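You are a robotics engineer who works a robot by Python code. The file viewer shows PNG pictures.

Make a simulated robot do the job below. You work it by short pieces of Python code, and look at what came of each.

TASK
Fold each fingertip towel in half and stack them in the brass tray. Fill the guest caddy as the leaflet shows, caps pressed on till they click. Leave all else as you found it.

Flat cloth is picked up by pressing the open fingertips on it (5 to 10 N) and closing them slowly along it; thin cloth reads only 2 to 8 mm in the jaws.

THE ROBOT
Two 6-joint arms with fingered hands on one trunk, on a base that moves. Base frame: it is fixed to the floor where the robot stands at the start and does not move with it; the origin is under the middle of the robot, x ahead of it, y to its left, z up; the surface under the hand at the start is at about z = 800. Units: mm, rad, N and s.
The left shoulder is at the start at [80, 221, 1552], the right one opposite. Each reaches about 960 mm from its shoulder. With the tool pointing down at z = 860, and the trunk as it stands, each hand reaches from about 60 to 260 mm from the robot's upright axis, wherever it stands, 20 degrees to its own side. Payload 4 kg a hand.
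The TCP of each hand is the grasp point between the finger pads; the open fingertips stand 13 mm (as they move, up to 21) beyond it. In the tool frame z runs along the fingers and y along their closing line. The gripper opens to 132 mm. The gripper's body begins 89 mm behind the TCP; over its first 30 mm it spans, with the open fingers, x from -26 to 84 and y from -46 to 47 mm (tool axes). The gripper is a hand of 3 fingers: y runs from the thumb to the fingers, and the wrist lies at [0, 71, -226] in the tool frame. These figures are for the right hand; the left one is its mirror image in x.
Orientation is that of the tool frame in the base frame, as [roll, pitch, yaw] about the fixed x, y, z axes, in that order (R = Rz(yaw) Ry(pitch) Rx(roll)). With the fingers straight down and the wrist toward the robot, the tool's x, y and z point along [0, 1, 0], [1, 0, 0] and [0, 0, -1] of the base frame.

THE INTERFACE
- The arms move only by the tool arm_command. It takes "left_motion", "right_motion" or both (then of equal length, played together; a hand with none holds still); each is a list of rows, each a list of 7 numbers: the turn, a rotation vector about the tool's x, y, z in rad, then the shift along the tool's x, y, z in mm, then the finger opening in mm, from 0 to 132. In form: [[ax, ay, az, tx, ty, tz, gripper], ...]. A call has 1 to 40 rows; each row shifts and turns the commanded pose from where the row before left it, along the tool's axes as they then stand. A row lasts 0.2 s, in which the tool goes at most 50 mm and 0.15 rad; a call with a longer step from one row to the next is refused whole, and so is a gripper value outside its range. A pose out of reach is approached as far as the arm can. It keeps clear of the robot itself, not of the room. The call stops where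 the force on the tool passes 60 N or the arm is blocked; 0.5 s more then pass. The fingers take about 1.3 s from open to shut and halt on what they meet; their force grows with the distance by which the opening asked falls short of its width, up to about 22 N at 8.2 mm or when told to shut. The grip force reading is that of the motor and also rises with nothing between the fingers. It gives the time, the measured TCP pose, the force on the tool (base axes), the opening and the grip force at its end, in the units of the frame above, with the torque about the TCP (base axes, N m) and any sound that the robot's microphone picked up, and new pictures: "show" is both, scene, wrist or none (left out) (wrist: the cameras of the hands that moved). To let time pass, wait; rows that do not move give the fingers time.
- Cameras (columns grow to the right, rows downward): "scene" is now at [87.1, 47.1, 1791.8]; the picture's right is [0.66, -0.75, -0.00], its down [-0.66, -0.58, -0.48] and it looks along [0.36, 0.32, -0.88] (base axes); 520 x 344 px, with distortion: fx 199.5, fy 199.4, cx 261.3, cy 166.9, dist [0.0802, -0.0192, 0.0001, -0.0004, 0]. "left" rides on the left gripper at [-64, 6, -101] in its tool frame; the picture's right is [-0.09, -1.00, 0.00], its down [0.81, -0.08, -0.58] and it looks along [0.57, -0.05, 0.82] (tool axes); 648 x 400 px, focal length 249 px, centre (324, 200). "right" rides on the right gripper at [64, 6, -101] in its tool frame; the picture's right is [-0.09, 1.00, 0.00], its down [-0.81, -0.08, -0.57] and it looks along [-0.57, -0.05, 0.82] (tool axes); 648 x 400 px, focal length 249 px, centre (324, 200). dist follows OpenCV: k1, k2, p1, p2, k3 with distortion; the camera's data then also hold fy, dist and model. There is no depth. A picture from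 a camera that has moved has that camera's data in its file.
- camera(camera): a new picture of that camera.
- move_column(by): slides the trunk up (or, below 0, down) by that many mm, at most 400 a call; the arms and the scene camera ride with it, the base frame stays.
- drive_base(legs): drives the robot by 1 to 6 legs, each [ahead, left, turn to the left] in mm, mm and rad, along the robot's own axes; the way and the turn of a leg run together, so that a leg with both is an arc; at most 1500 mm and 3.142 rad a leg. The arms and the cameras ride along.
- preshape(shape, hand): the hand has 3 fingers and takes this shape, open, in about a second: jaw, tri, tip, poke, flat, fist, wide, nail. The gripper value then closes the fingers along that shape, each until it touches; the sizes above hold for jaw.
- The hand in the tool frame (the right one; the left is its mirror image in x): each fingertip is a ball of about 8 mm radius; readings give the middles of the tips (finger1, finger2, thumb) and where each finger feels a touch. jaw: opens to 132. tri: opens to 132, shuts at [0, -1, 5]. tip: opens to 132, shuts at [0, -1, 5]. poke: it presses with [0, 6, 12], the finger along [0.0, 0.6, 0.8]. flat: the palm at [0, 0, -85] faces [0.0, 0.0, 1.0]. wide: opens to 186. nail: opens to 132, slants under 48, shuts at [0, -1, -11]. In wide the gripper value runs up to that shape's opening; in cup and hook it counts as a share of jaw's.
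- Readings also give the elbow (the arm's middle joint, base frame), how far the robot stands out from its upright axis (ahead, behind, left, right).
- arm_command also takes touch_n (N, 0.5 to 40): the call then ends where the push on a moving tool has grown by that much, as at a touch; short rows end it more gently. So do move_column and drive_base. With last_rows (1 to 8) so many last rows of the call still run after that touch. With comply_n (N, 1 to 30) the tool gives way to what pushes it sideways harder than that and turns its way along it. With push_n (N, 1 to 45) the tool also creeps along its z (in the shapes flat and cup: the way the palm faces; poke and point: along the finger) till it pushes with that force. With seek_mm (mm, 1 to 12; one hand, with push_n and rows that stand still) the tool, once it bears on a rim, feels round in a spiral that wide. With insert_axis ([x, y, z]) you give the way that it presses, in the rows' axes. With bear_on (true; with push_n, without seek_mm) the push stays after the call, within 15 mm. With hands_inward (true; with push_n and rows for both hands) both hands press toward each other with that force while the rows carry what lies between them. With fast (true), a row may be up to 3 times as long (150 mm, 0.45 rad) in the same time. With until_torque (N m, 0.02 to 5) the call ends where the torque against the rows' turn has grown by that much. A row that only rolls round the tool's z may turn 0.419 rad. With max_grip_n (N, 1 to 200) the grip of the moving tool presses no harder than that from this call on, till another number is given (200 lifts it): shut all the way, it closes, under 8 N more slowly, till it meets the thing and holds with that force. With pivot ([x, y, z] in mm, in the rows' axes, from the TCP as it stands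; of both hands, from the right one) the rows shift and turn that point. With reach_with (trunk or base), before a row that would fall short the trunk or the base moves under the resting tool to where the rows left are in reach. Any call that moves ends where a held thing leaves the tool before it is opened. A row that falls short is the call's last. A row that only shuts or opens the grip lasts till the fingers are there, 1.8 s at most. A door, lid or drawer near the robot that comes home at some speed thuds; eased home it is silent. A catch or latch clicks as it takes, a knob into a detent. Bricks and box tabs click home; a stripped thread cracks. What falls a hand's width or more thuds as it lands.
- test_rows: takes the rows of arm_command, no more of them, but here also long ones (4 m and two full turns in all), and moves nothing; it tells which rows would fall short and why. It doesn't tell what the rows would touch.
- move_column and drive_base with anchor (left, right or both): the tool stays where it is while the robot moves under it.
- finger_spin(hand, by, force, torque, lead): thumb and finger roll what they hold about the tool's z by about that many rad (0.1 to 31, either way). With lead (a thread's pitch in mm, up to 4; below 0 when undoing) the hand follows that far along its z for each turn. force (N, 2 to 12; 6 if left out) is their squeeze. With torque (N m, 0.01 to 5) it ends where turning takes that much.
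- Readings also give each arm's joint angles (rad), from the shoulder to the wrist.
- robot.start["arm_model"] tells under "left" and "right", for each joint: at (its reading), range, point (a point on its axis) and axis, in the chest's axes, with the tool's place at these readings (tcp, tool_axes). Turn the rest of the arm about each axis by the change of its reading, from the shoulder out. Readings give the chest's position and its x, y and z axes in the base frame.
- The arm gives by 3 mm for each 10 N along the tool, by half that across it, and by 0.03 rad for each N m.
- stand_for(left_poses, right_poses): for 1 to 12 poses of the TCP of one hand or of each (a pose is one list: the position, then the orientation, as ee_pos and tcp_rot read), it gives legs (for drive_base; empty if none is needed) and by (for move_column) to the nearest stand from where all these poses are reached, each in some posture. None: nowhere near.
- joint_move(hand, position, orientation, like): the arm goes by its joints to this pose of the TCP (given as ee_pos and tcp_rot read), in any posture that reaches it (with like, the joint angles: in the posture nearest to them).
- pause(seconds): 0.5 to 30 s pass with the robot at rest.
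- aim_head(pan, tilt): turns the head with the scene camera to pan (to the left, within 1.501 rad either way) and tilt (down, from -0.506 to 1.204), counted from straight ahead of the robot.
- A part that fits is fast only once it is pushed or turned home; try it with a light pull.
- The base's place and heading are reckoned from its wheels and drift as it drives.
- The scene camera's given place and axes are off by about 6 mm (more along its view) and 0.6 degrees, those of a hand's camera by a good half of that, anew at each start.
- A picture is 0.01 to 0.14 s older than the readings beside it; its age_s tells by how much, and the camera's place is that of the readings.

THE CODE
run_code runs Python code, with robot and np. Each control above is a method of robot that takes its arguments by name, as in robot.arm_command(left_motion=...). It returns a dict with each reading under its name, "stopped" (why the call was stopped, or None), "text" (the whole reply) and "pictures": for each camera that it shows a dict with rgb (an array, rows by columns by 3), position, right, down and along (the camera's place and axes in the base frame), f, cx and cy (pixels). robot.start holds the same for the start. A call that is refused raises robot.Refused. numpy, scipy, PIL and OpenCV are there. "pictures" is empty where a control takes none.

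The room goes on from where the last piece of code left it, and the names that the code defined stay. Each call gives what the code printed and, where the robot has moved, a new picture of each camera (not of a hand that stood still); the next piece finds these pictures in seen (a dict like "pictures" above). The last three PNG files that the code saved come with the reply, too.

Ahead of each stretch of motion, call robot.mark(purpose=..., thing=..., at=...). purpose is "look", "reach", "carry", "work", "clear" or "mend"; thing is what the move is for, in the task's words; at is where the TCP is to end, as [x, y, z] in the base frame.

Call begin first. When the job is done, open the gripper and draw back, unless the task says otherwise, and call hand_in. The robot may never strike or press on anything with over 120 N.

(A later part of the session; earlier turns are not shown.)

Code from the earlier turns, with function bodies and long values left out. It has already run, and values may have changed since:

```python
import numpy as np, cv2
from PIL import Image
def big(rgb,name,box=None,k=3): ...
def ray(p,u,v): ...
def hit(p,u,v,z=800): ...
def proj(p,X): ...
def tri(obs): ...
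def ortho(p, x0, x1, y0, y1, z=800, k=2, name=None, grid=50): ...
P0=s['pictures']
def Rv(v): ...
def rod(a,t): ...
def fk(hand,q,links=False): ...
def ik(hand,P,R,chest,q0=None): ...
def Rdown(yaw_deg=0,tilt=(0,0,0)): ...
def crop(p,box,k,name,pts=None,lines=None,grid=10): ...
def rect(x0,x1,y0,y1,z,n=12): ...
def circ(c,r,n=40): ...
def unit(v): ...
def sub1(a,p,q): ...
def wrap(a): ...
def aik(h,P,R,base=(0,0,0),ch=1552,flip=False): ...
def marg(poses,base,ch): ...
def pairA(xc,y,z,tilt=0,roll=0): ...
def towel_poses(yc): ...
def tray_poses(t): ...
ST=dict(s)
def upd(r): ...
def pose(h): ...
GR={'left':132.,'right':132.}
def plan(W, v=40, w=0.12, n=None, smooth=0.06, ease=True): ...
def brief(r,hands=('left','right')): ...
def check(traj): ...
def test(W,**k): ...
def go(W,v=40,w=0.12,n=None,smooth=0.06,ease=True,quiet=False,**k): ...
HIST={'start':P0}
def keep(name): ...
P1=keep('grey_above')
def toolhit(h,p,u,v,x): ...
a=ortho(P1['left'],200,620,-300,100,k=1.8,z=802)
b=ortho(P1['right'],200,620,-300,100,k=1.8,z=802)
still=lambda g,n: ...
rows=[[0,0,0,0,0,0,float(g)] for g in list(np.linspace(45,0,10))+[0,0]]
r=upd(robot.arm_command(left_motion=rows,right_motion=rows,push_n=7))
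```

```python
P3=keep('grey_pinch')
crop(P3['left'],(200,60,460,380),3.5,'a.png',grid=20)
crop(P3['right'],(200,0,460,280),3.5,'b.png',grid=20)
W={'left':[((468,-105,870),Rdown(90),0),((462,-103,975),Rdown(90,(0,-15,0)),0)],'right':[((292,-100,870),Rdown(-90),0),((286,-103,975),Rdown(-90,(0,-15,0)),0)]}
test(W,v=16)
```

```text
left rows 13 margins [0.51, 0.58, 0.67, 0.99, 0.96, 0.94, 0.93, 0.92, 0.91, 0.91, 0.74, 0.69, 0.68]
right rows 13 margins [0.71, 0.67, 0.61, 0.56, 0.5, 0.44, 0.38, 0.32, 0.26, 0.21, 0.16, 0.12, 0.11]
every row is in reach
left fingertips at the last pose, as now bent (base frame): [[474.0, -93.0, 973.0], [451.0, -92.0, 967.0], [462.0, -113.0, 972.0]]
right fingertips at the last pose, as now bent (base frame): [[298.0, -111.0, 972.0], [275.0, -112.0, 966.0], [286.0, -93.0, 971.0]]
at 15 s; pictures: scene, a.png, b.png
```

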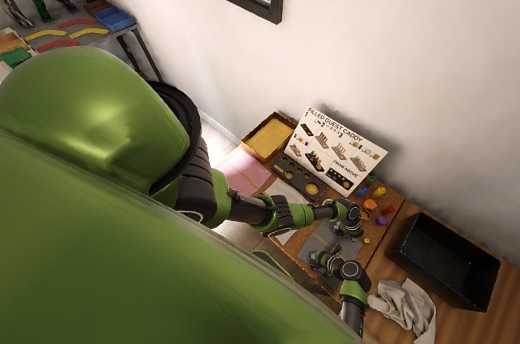

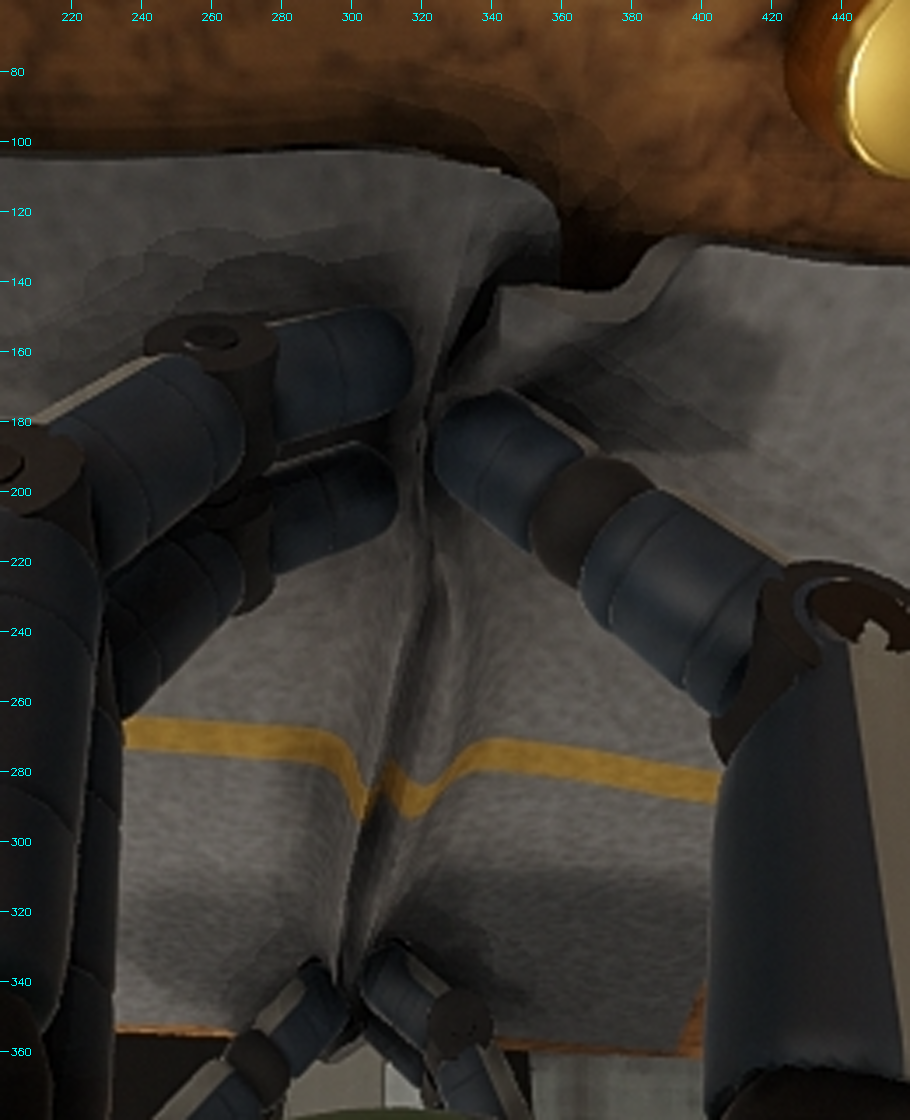

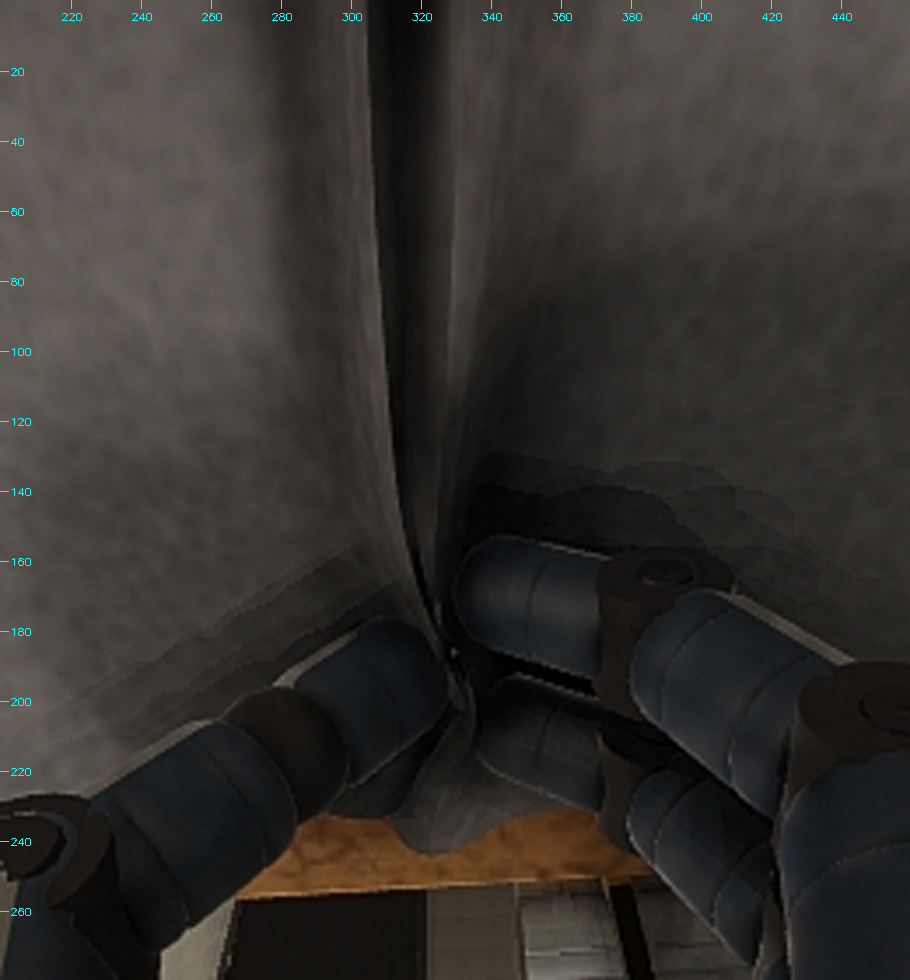

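```python
robot.mark(purpose="work",thing="grey fingertip towel",at=[374,-103,975])
r=go(W,v=16)
```

```text
t 18.1 stopped: None
  left [ 461.2 -102.7  972.3] [-3.138, 0.262, -3.137] F [-1.8, 0.0, 0.0] w 12.0 gf 22.3 tips [[-12.0, 10.1, 2.8], [12.4, 10.2, 3.3], [-0.2, -8.7, 1.6]]
  right [ 285.9 -102.   972.3] [3.141, -0.258, -0.002] F [2.0, 0.1, -0.6] w 10.7 gf 22.2 tips [[12.0, 9.9, 3.2], [-11.3, 11.1, 3.0], [-0.1, -8.1, 1.2]]
   left joints allow a turn about the tool's z of: [1.571, -0.698] | right joints allow a turn about the tool's z of: [0.698, -1.222] | robot x, y, heading: [-0.1, -0.6, 0.0] | chest position: [1.3, 0.1, 1552.2]
at 18 s; pictures: scene, right, left
```

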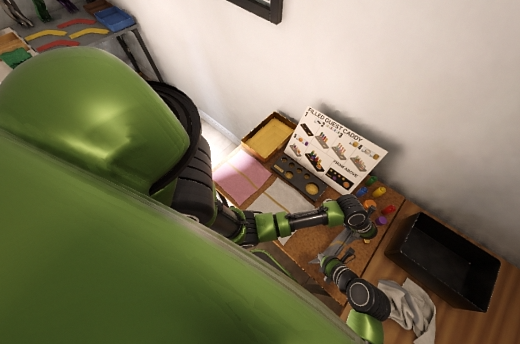

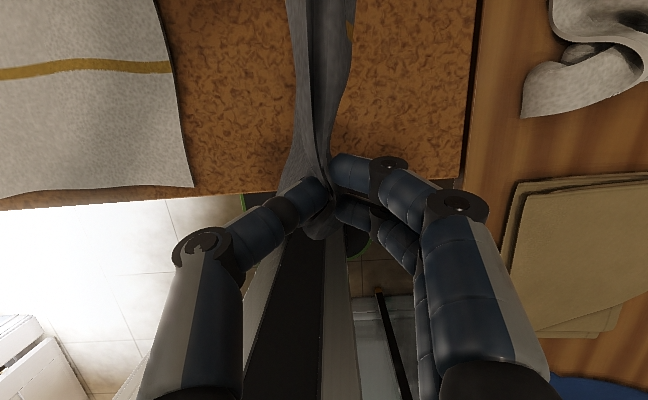

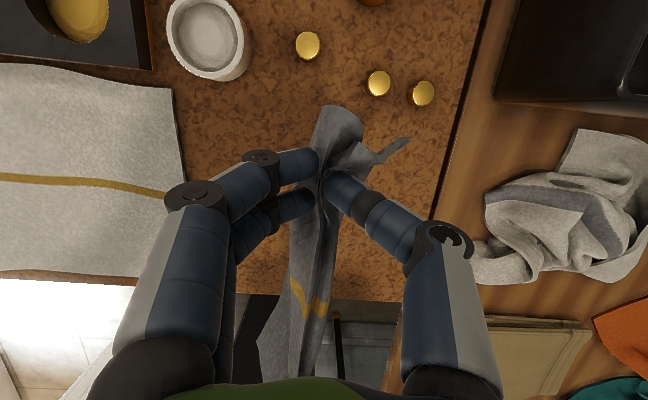

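```python
P4=keep('grey_lift')
crop(P4['left'],(220,70,460,390),3.2,'a.png',grid=20)
crop(P4['scene'],(300,190,400,300),9,'b.png',grid=10)
S1=P4['scene']
crop(S1,(232,100,305,170),13,'c.png',lines=[rect(520,830,420,605,845),rect(525,825,425,600,803)],grid=5)
```

```text
at 18 s; pictures: a.png, b.png, c.png
```

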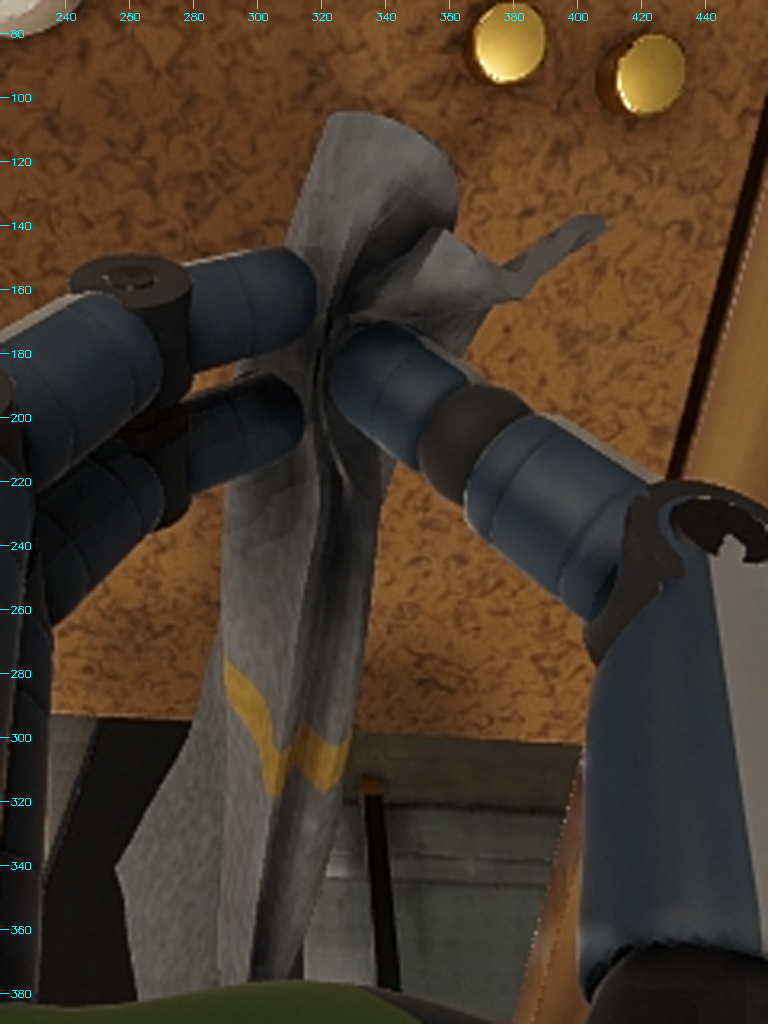

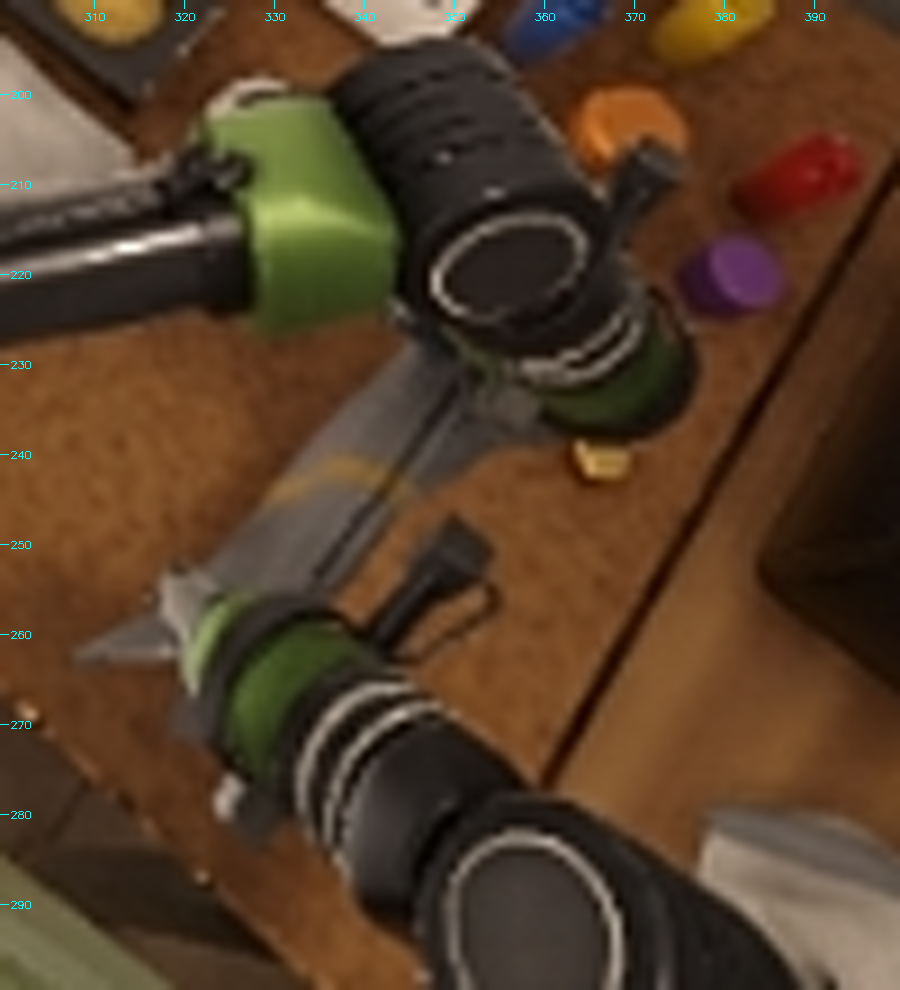

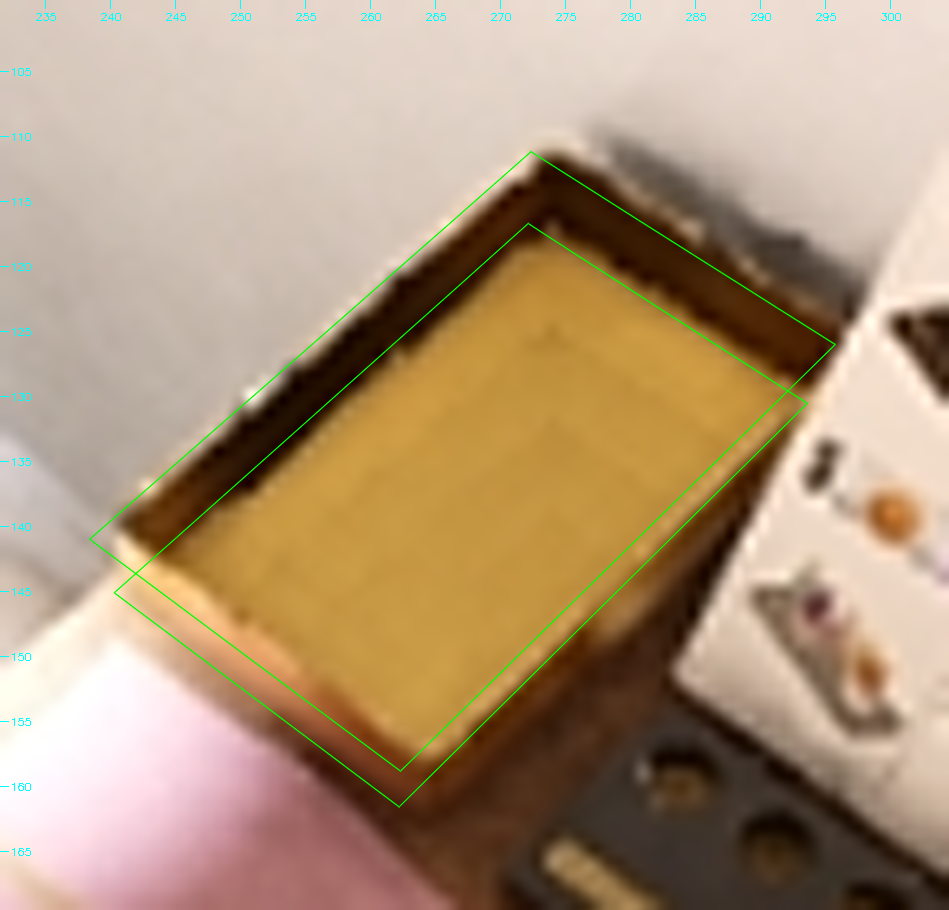

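```python
def pairB(xc,y,z,tilt=0,roll=0,hs=88):
    return {'left':((xc+hs,y,z),Rdown(90,(roll,-tilt,0))),'right':((xc-hs,y,z),Rdown(-90,(roll,-tilt,0)))}
for by in (300,330,360,390):
  for ch in (1400,1380,1360):
    o=[]
    for t in (15,20):
      ps=pairA(678,655,975,t)+pairA(678,655,925,t)+pairA(678,530,875,t)+pairA(678,475,822,t)+pairA(678,465,920,t)
      o.append(round(marg(ps,(-12,by,0),ch),2))
    print(by,ch,o,'pink',round(marg(pairA(383,464,812)+pairA(383,464,870,5),(-12,by,0),ch),2),'high',round(marg(pairA(678,655,925+1552-ch,20),(-12,by,0),1552),2))
for by in (300,330,360,390): print(by,'white',[round(marg(pairA(383,176,812)+pairA(383,176,870),(-12,by,0),ch),2) for ch in (1450,1480,1510,1540)])
```

```text
300 1400 [np.float64(-0.19), np.float64(-0.07)] pink 0.24 high -0.07
300 1380 [np.float64(-0.1), np.float64(0.17)] pink 0.2 high 0.17
300 1360 [np.float64(0.06), np.float64(0.29)] pink 0.16 high 0.29
330 1400 [np.float64(-0.18), np.float64(-0.05)] pink 0.29 high 0.38
330 1380 [np.float64(-0.09), np.float64(0.26)] pink 0.25 high 0.47
330 1360 [np.float64(0.17), np.float64(0.33)] pink 0.2 high 0.43
360 1400 [np.float64(-0.19), np.float64(-0.06)] pink 0.3 high 0.52
360 1380 [np.float64(-0.1), np.float64(0.24)] pink 0.26 high 0.48
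360 1360 [np.float64(0.15), np.float64(0.34)] pink 0.21 high 0.44
390 1400 [np.float64(-0.21), np.float64(-0.08)] pink 0.24 high 0.54
390 1380 [np.float64(-0.12), np.float64(0.21)] pink 0.2 high 0.5
390 1360 [np.float64(0.1), np.float64(0.36)] pink 0.15 high 0.45
300 white [np.float64(0.21), np.float64(0.3), np.float64(0.39), np.float64(0.41)]
330 white [np.float64(0.21), np.float64(0.3), np.float64(0.39), np.float64(0.23)]
360 white [np.float64(0.21), np.float64(0.3), np.float64(0.34), np.float64(-0.1)]
390 white [np.float64(0.16), np.float64(0.23), np.float64(0.03), np.float64(-0.24)]
at 18 s; pictures: none, as the robot has not moved
```

```python
robot.mark(purpose="carry",thing="grey fingertip towel to the brass tray",at=[678,475,825])
r=upd(robot.drive_base(legs=[[-12,330,0]])); brief(r)
r=upd(robot.aim_head(pan=0.05,tilt=1.0))
```

```text
t 20.6 stopped: None
  left [450.6 227.9 970.8] [-3.14, 0.261, -3.131] F [-1.7, -0.4, -0.6] w 12.0 gf 22.0 tips [[-12.0, 10.1, 2.8], [12.4, 10.2, 3.3], [-0.2, -8.7, 1.6]]
  right [274.3 227.8 972.2] [-3.14, -0.258, 0.007] F [1.5, 0.2, -0.1] w 10.7 gf 22.5 tips [[12.0, 9.9, 3.2], [-11.3, 11.1, 3.0], [-0.1, -8.1, 1.2]]
   robot x, y, heading: [-13.9, 328.7, 0.006] | chest position: [-9.7, 325.8, 1551.0]
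at 22 s; pictures: scene, right, left
```

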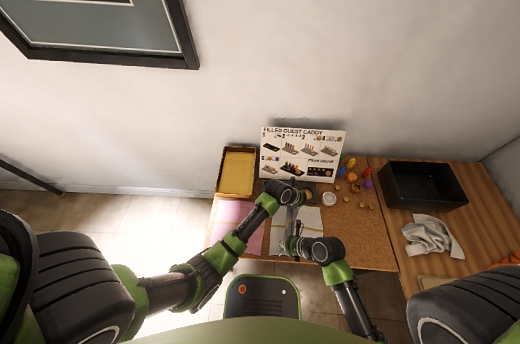

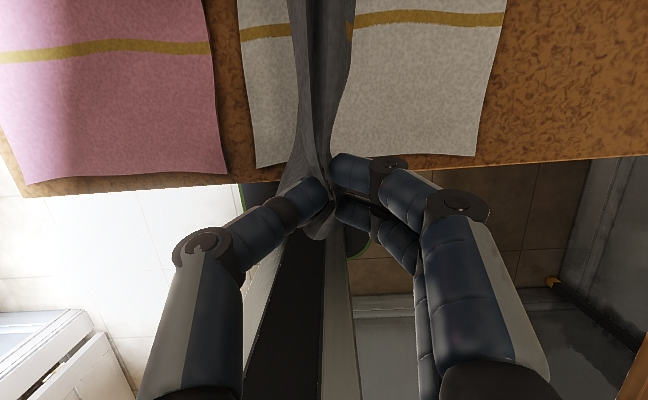

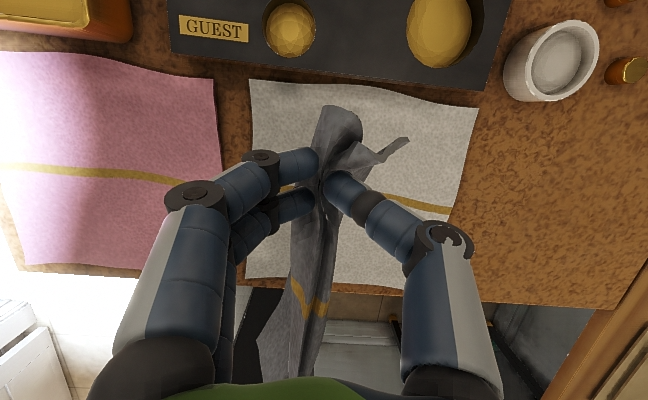

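```python
P5=keep('at330')
ortho(P5['scene'],200,900,-300,700,name='a.png',k=1.4)
a=ortho(P5['left'],200,620,0,650,k=1.4,z=804);b=ortho(P5['right'],200,620,0,650,k=1.4,z=804)
Image.fromarray(np.vstack([a,b])).save('b.png')
crop(P5['scene'],(205,115,385,215),7,'c.png',lines=[rect(526,835,416,603,845)])
def seq(lst,g=0):
    W={'left':[],'right':[]}
    for i,p in enumerate(lst):
        gi=g[i] if isinstance(g,(list,tuple)) else g
        for h in W: W[h].append((*p[h],gi))
    return W
W=seq([pairB(560,470,1060,18),pairB(672,650,1135,18)])
test(W,v=32)
```

```text
left rows 20 margins [0.68, 0.67, 0.66, 0.65, 0.65, 0.66, 0.63, 0.59, 0.55, 0.52, 0.49, 0.47, 0.44, 0.41, 0.39, 0.37, 0.37, 0.37, 0.37, 0.38]
right rows 20 margins [0.12, 0.13, 0.15, 0.17, 0.2, 0.24, 0.29, 0.34, 0.4, 0.47, 0.54, 0.61, 0.69, 0.77, 0.78, 0.78, 0.78, 0.78, 0.65, 0.6]
right hand would fall short: row 14, 15, 18 (row 14: the arm would meet the other arm; short by 4.0 mm and 0.0 rad; another posture of the arm reaches the last pose; with reach_with the robot looks for a place from which the rows are in reach)
left fingertips at the last pose, as now bent (base frame): [[772.0, 662.0, 1134.0], [749.0, 662.0, 1127.0], [760.0, 643.0, 1132.0]]
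right fingertips at the last pose, as now bent (base frame): [[598.0, 640.0, 1136.0], [575.0, 640.0, 1128.0], [586.0, 658.0, 1134.0]]
at 22 s; pictures: scene, a.png, b.png, c.png
```

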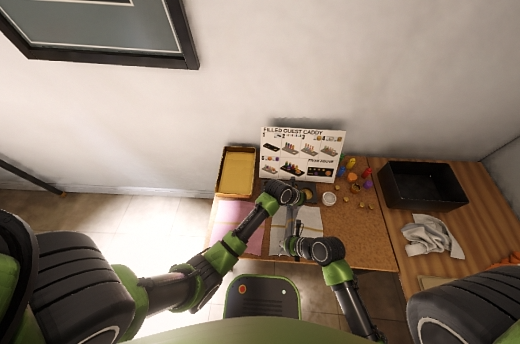

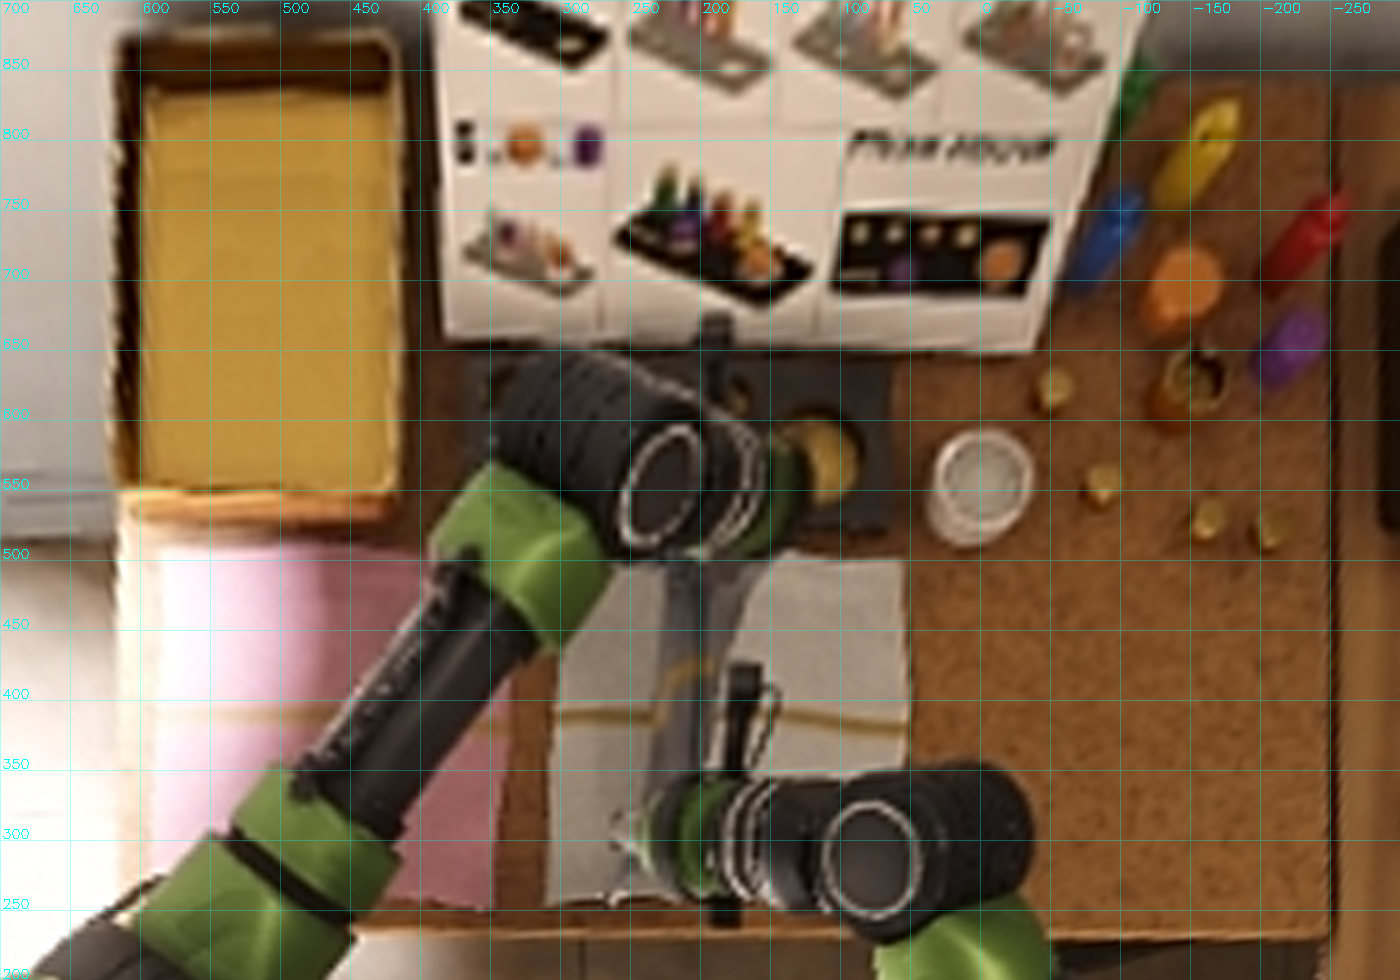

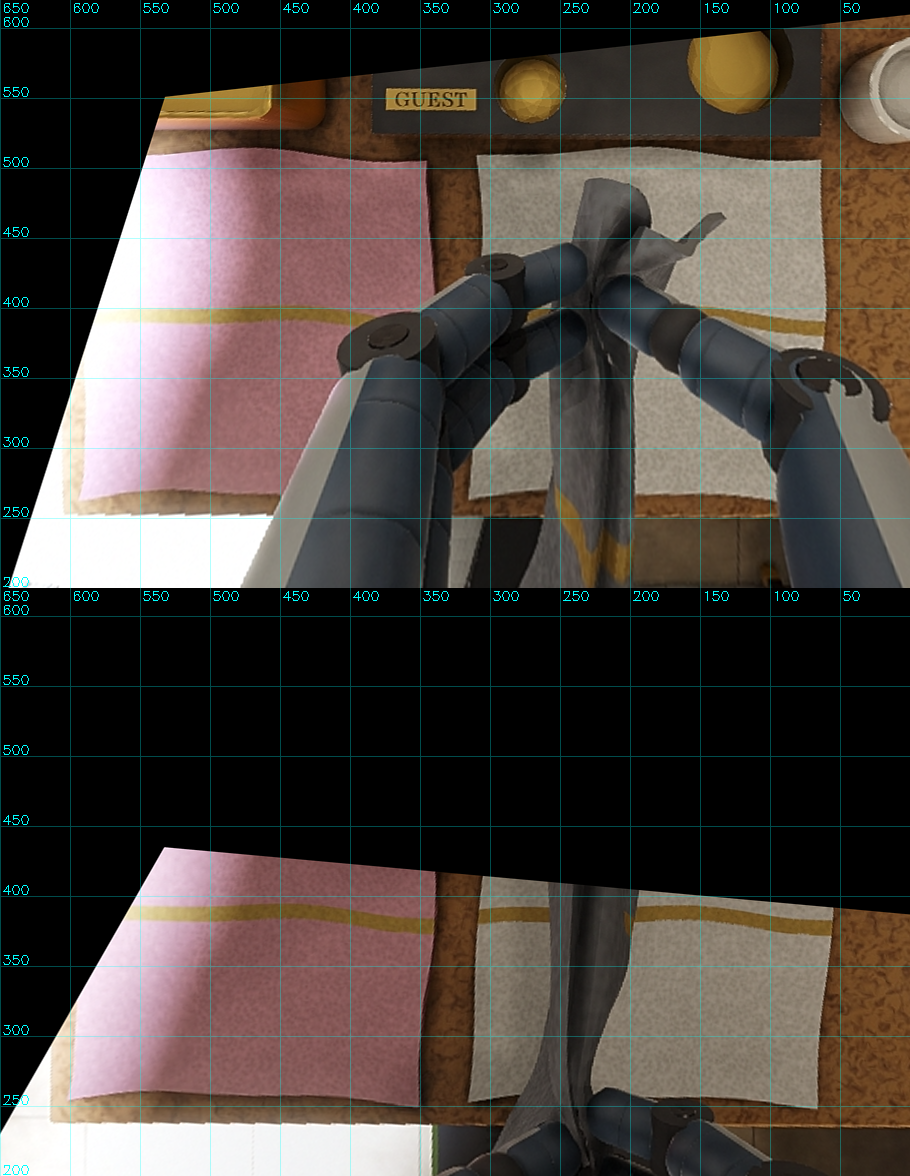

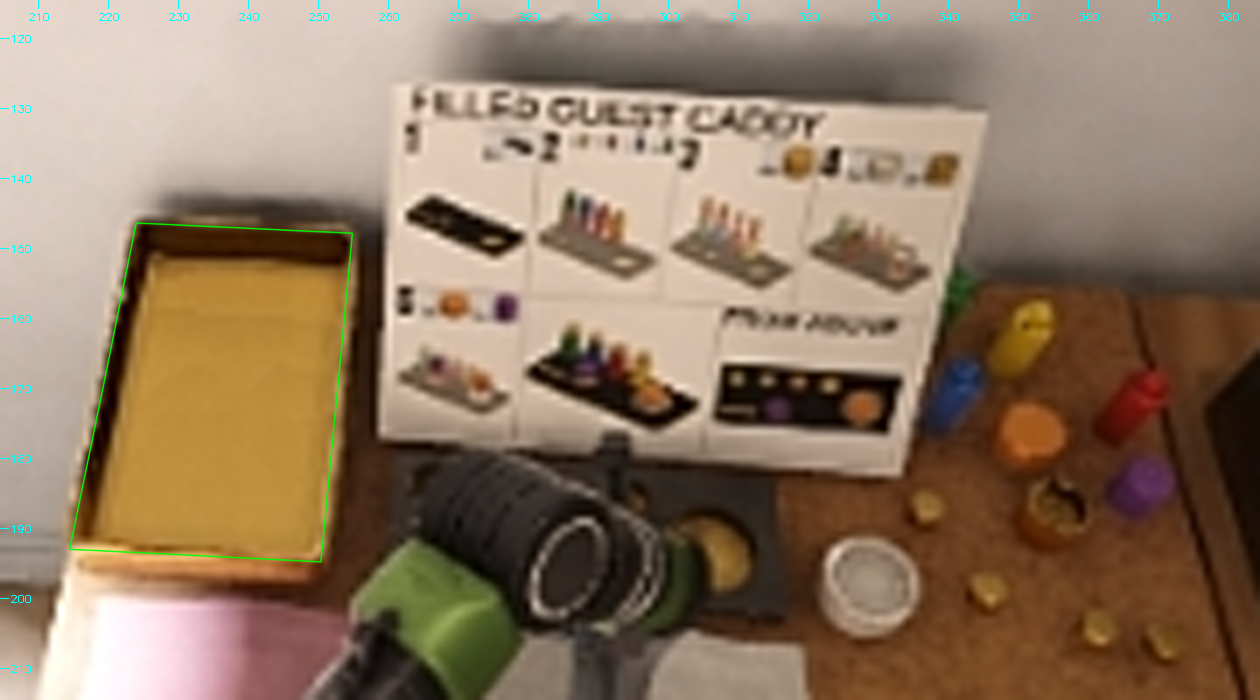

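```python
def pairC(xc,y,z,tl=18,tr=18,rl=0,rr=0,hs=88):
    # rl, rr: degrees by which the top of the hand leans toward +y
    return {'left':((xc+hs,y,z),Rdown(90,(-rl,-tl,0))),'right':((xc-hs,y,z),Rdown(-90,(-rr,-tr,0)))}
print(pairC(0,0,0,0,0,10,10)['left'][1]@[0,0,-1])
def tt(W,**k):
    rows,traj=plan(W,**k); t=robot.test_rows(**rows)['text']; return [l for l in t.split('\n') if 'fingertips' not in l]
dz=1551-1370
for rl,rr in ((0,-10),(5,-10),(8,-15)):
    W=seq([pairC(560,470,1060,18,18,rl/2,rr/2),pairC(678,650,955+dz,18,18,rl,rr),pairC(678,650,925+dz,18,18,rl,rr),pairC(678,540,880+dz,18,18,rl/2,rr),pairC(678,475,825+dz,18,18,0,-10)])
    print(rl,rr,tt(W,v=40)); check(plan(W,v=40)[1])
```

```text
[0.  0.2 1. ]
0 -10 ['every row is in reach']
left rows 22 margins [0.68, 0.66, 0.65, 0.65, 0.66, 0.61, 0.56, 0.52, 0.48, 0.45, 0.41, 0.39, 0.38, 0.37, 0.4, 0.46, 0.51, 0.51, 0.47, 0.38, 0.27, 0.22]
right rows 22 margins [0.12, 0.13, 0.16, 0.2, 0.25, 0.31, 0.37, 0.45, 0.54, 0.63, 0.73, 0.85, 0.85, 0.87, 0.9, 0.7, 0.98, 1.0, 0.98, 0.98, 0.99, 0.99]
5 -10 ['every row is in reach']
left rows 22 margins [0.68, 0.66, 0.65, 0.65, 0.66, 0.61, 0.56, 0.52, 0.48, 0.45, 0.41, 0.39, 0.37, 0.37, 0.39, 0.42, 0.45, 0.47, 0.45, 0.37, 0.26, 0.22]
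right rows 22 margins [0.12, 0.13, 0.16, 0.2, 0.25, 0.31, 0.37, 0.45, 0.54, 0.63, 0.73, 0.85, 0.85, 0.87, 0.9, 0.7, 0.98, 1.0, 0.98, 0.98, 0.99, 0.99]
8 -15 ['every row is in reach']
left rows 22 margins [0.68, 0.66, 0.65, 0.65, 0.67, 0.61, 0.56, 0.52, 0.48, 0.44, 0.41, 0.38, 0.37, 0.36, 0.39, 0.36, 0.41, 0.44, 0.43, 0.36, 0.26, 0.22]
right rows 22 margins [0.12, 0.13, 0.16, 0.2, 0.25, 0.3, 0.37, 0.45, 0.53, 0.62, 0.71, 0.89, 0.9, 0.92, 0.96, 0.74, 1.05, 1.03, 1.01, 0.99, 0.99, 0.99]
at 22 s; pictures: scene
```

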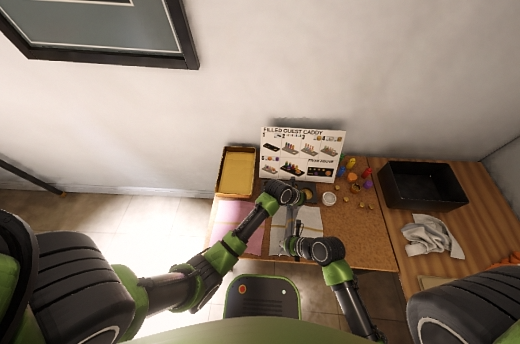

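```python
W=seq([pairC(560,470,1060,18,18,0,-5),pairC(680,660,935+181,18,18,3,-10)])
print(tt(W,v=32))
r=go(W,v=32)
r=upd(robot.move_column(by=-181)); brief(r)
```

```text
['every row is in reach']
t 26.8 stopped: None
  left [ 770.4  665.1 1114. ] [-3.086, 0.316, -3.126] F [-1.9, -0.9, 1.1] w 11.9 gf 21.7 tips [[-12.0, 10.1, 2.8], [12.4, 10.2, 3.3], [0.0, -9.6, 1.8]]
  right [ 595.9  660.7 1115.5] [-2.968, -0.313, -0.028] F [1.2, 0.2, -0.5] w 10.2 gf 21.7 tips [[12.5, 9.3, 3.1], [-11.3, 11.1, 3.0], [-0.7, -8.4, 2.7]]
   left joints allow a turn about the tool's z of: [0.349, -0.698] | right joints allow a turn about the tool's z of: [0.524, -0.873] | robot x, y, heading: [-14.0, 329.1, 0.006] | chest position: [-5.4, 331.5, 1551.3]
t 29.9 stopped: None
  left [768.7 663.  933.9] [-3.086, 0.316, -3.126] F [-1.3, 0.4, 0.1] w 11.9 gf 21.8 tips [[-12.0, 10.1, 2.8], [12.4, 10.2, 3.3], [0.0, -9.6, 1.8]]
  right [595.  660.  936.2] [-2.968, -0.313, -0.028] F [1.9, -0.7, -0.6] w 10.2 gf 22.2 tips [[12.5, 9.3, 3.1], [-11.3, 11.1, 3.0], [-0.7, -8.4, 2.7]]
   robot x, y, heading: [-13.9, 329.1, 0.006] | chest position: [-8.9, 332.2, 1371.9]
at 30 s; pictures: scene, right, left
```

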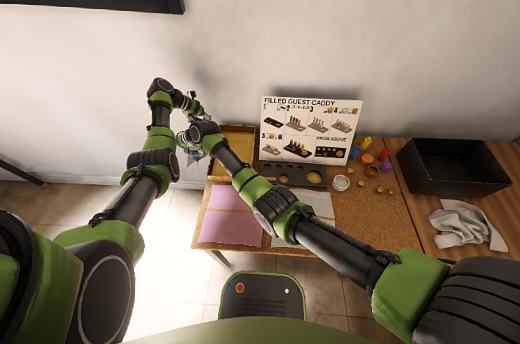

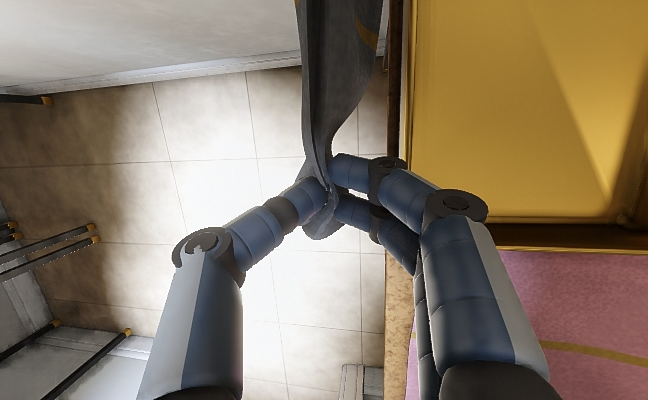

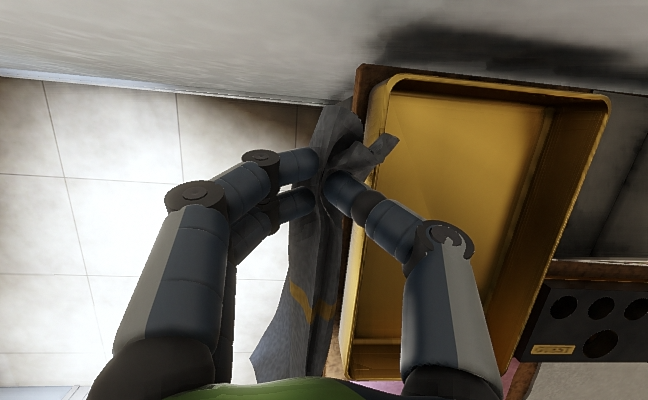

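```python
P6=keep('grey_out')
a=ortho(P6['left'],480,900,360,720,k=1.8,z=845);b=ortho(P6['right'],480,900,360,720,k=1.8,z=845)
Image.fromarray(np.hstack([a,b])).save('a.png')
crop(P6['scene'],(150,70,380,260),6,'b.png',lines=[rect(526,838,414,606,845)])
```

```text
at 30 s; pictures: a.png, b.png
```

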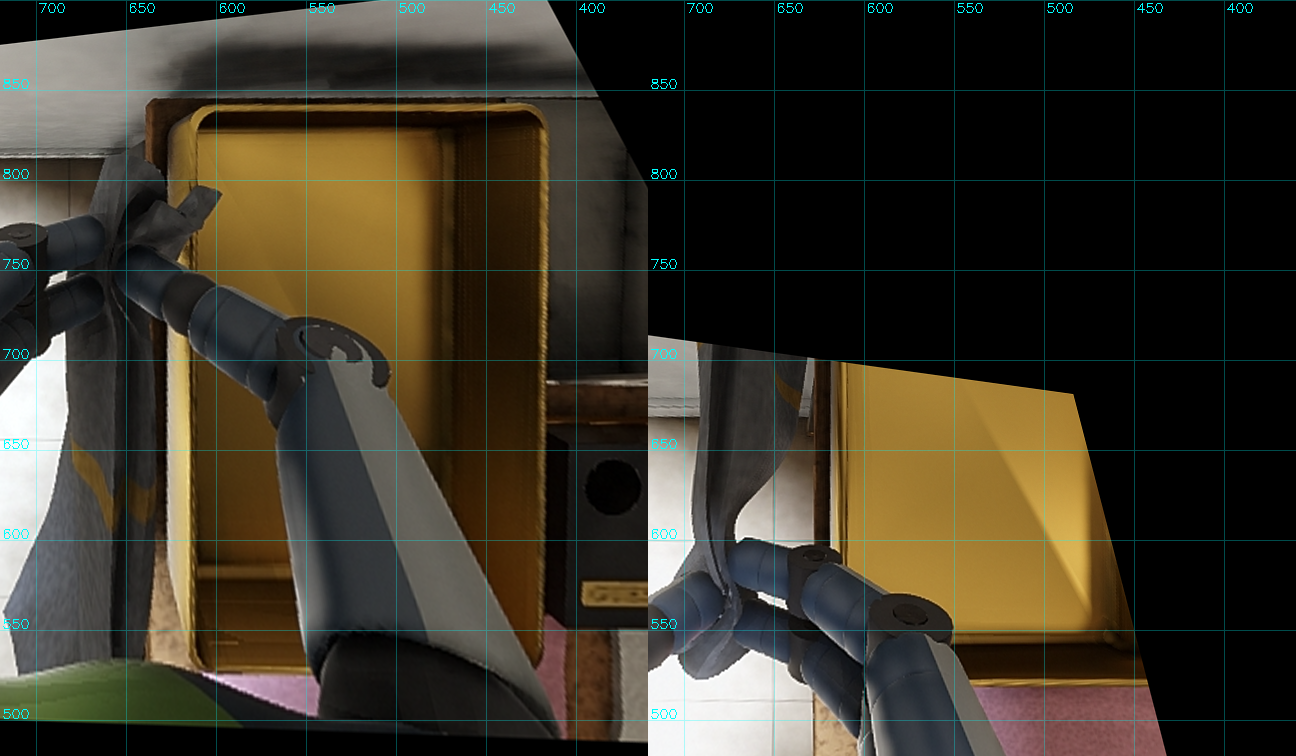

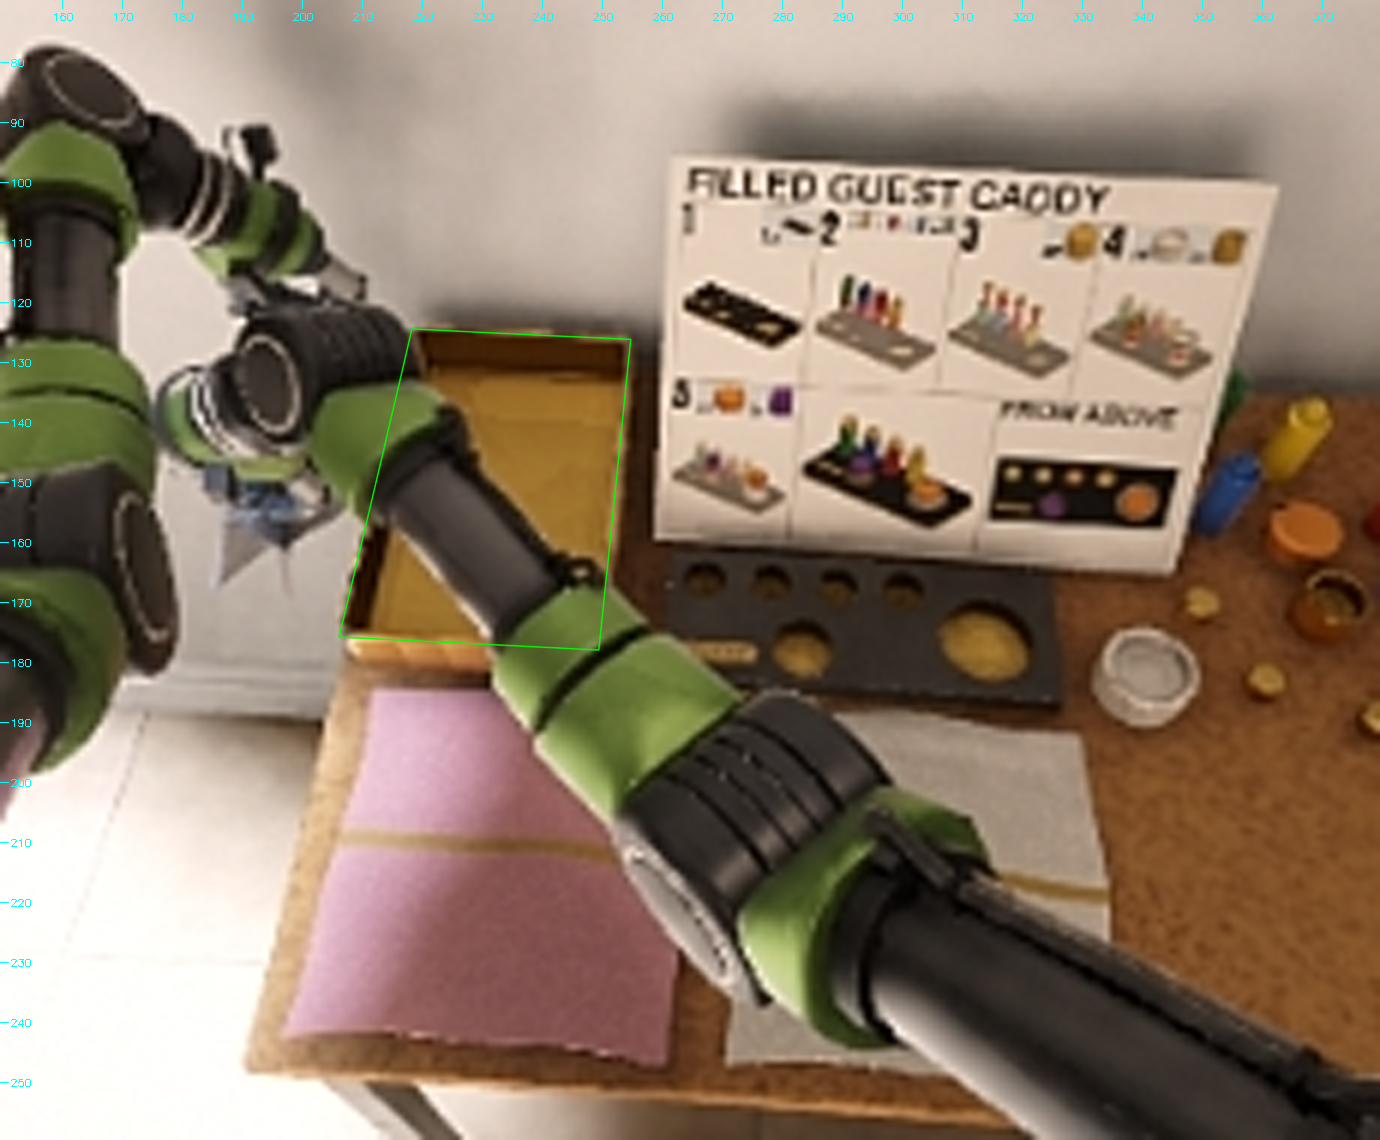

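```python
robot.mark(purpose="work",thing="grey fingertip towel, laid folded in the brass tray",at=[681,485,830])
W=seq([pairC(681,674,912,18,18,3,-10,87),pairC(681,610,886,18,18,2,-10,87),pairC(681,548,864,18,18,0,-10,87),pairC(681,508,842,17,17,-4,-10,87),pairC(681,485,831,16,16,-7,-10,87)])
print(tt(W,v=12)); check(plan(W,v=12)[1])
r=go(W,v=12)
```

```text
['every row is in reach']
left rows 22 margins [0.38, 0.34, 0.28, 0.26, 0.29, 0.31, 0.33, 0.34, 0.35, 0.37, 0.38, 0.38, 0.39, 0.39, 0.39, 0.37, 0.35, 0.33, 0.3, 0.25, 0.2, 0.19]
right rows 22 margins [0.57, 0.53, 0.47, 0.47, 0.52, 0.56, 0.61, 0.64, 0.68, 0.71, 0.75, 1.03, 1.06, 1.04, 1.03, 1.02, 1.02, 1.01, 1.0, 0.99, 0.98, 0.97]
t 35.7 stopped: None
  left [768.8 484.9 830.6] [3.018, 0.281, 3.118] F [0.5, 0.1, 0.7] w 11.7 gf 21.9 tips [[-12.0, 10.1, 2.8], [12.3, 11.4, 4.3], [0.5, -9.1, 1.6]]
  right [595.  483.7 830. ] [-2.958, -0.281, -0.027] F [0.4, 1.0, -0.2] w 10.2 gf 22.5 tips [[12.5, 9.3, 3.1], [-11.3, 11.1, 3.0], [-0.7, -8.4, 2.7]]
   left joints allow a turn about the tool's z of: [0.175, -1.222] | right joints allow a turn about the tool's z of: [0.873, -1.571] | robot x, y, heading: [-13.9, 329.1, 0.006] | chest position: [-5.9, 330.6, 1370.0]
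at 36 s; pictures: scene, right, left
```

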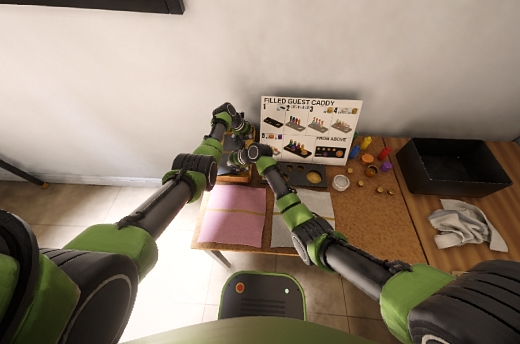

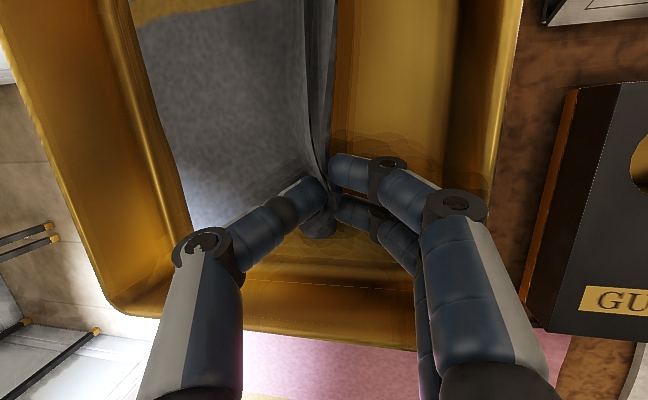

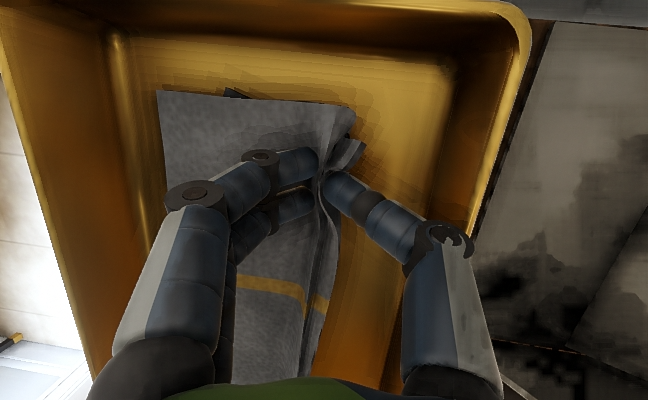

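```python
P7=keep('grey_laid')
a=ortho(P7['left'],520,860,400,630,k=2.6,z=809);b=ortho(P7['right'],520,860,400,630,k=2.6,z=809)
Image.fromarray(np.hstack([a,b])).save('a.png')
def bright(p,g=0.6):
    q=dict(p); q['rgb']=(255*(p['rgb']/255.)**g).astype(np.uint8); return q
crop(bright(P7['left']),(140,60,400,260),5,'b.png',grid=20)
crop(bright(P7['right']),(110,0,400,280),4,'c.png',grid=20)
```

```text
at 36 s; pictures: a.png, b.png, c.png
```

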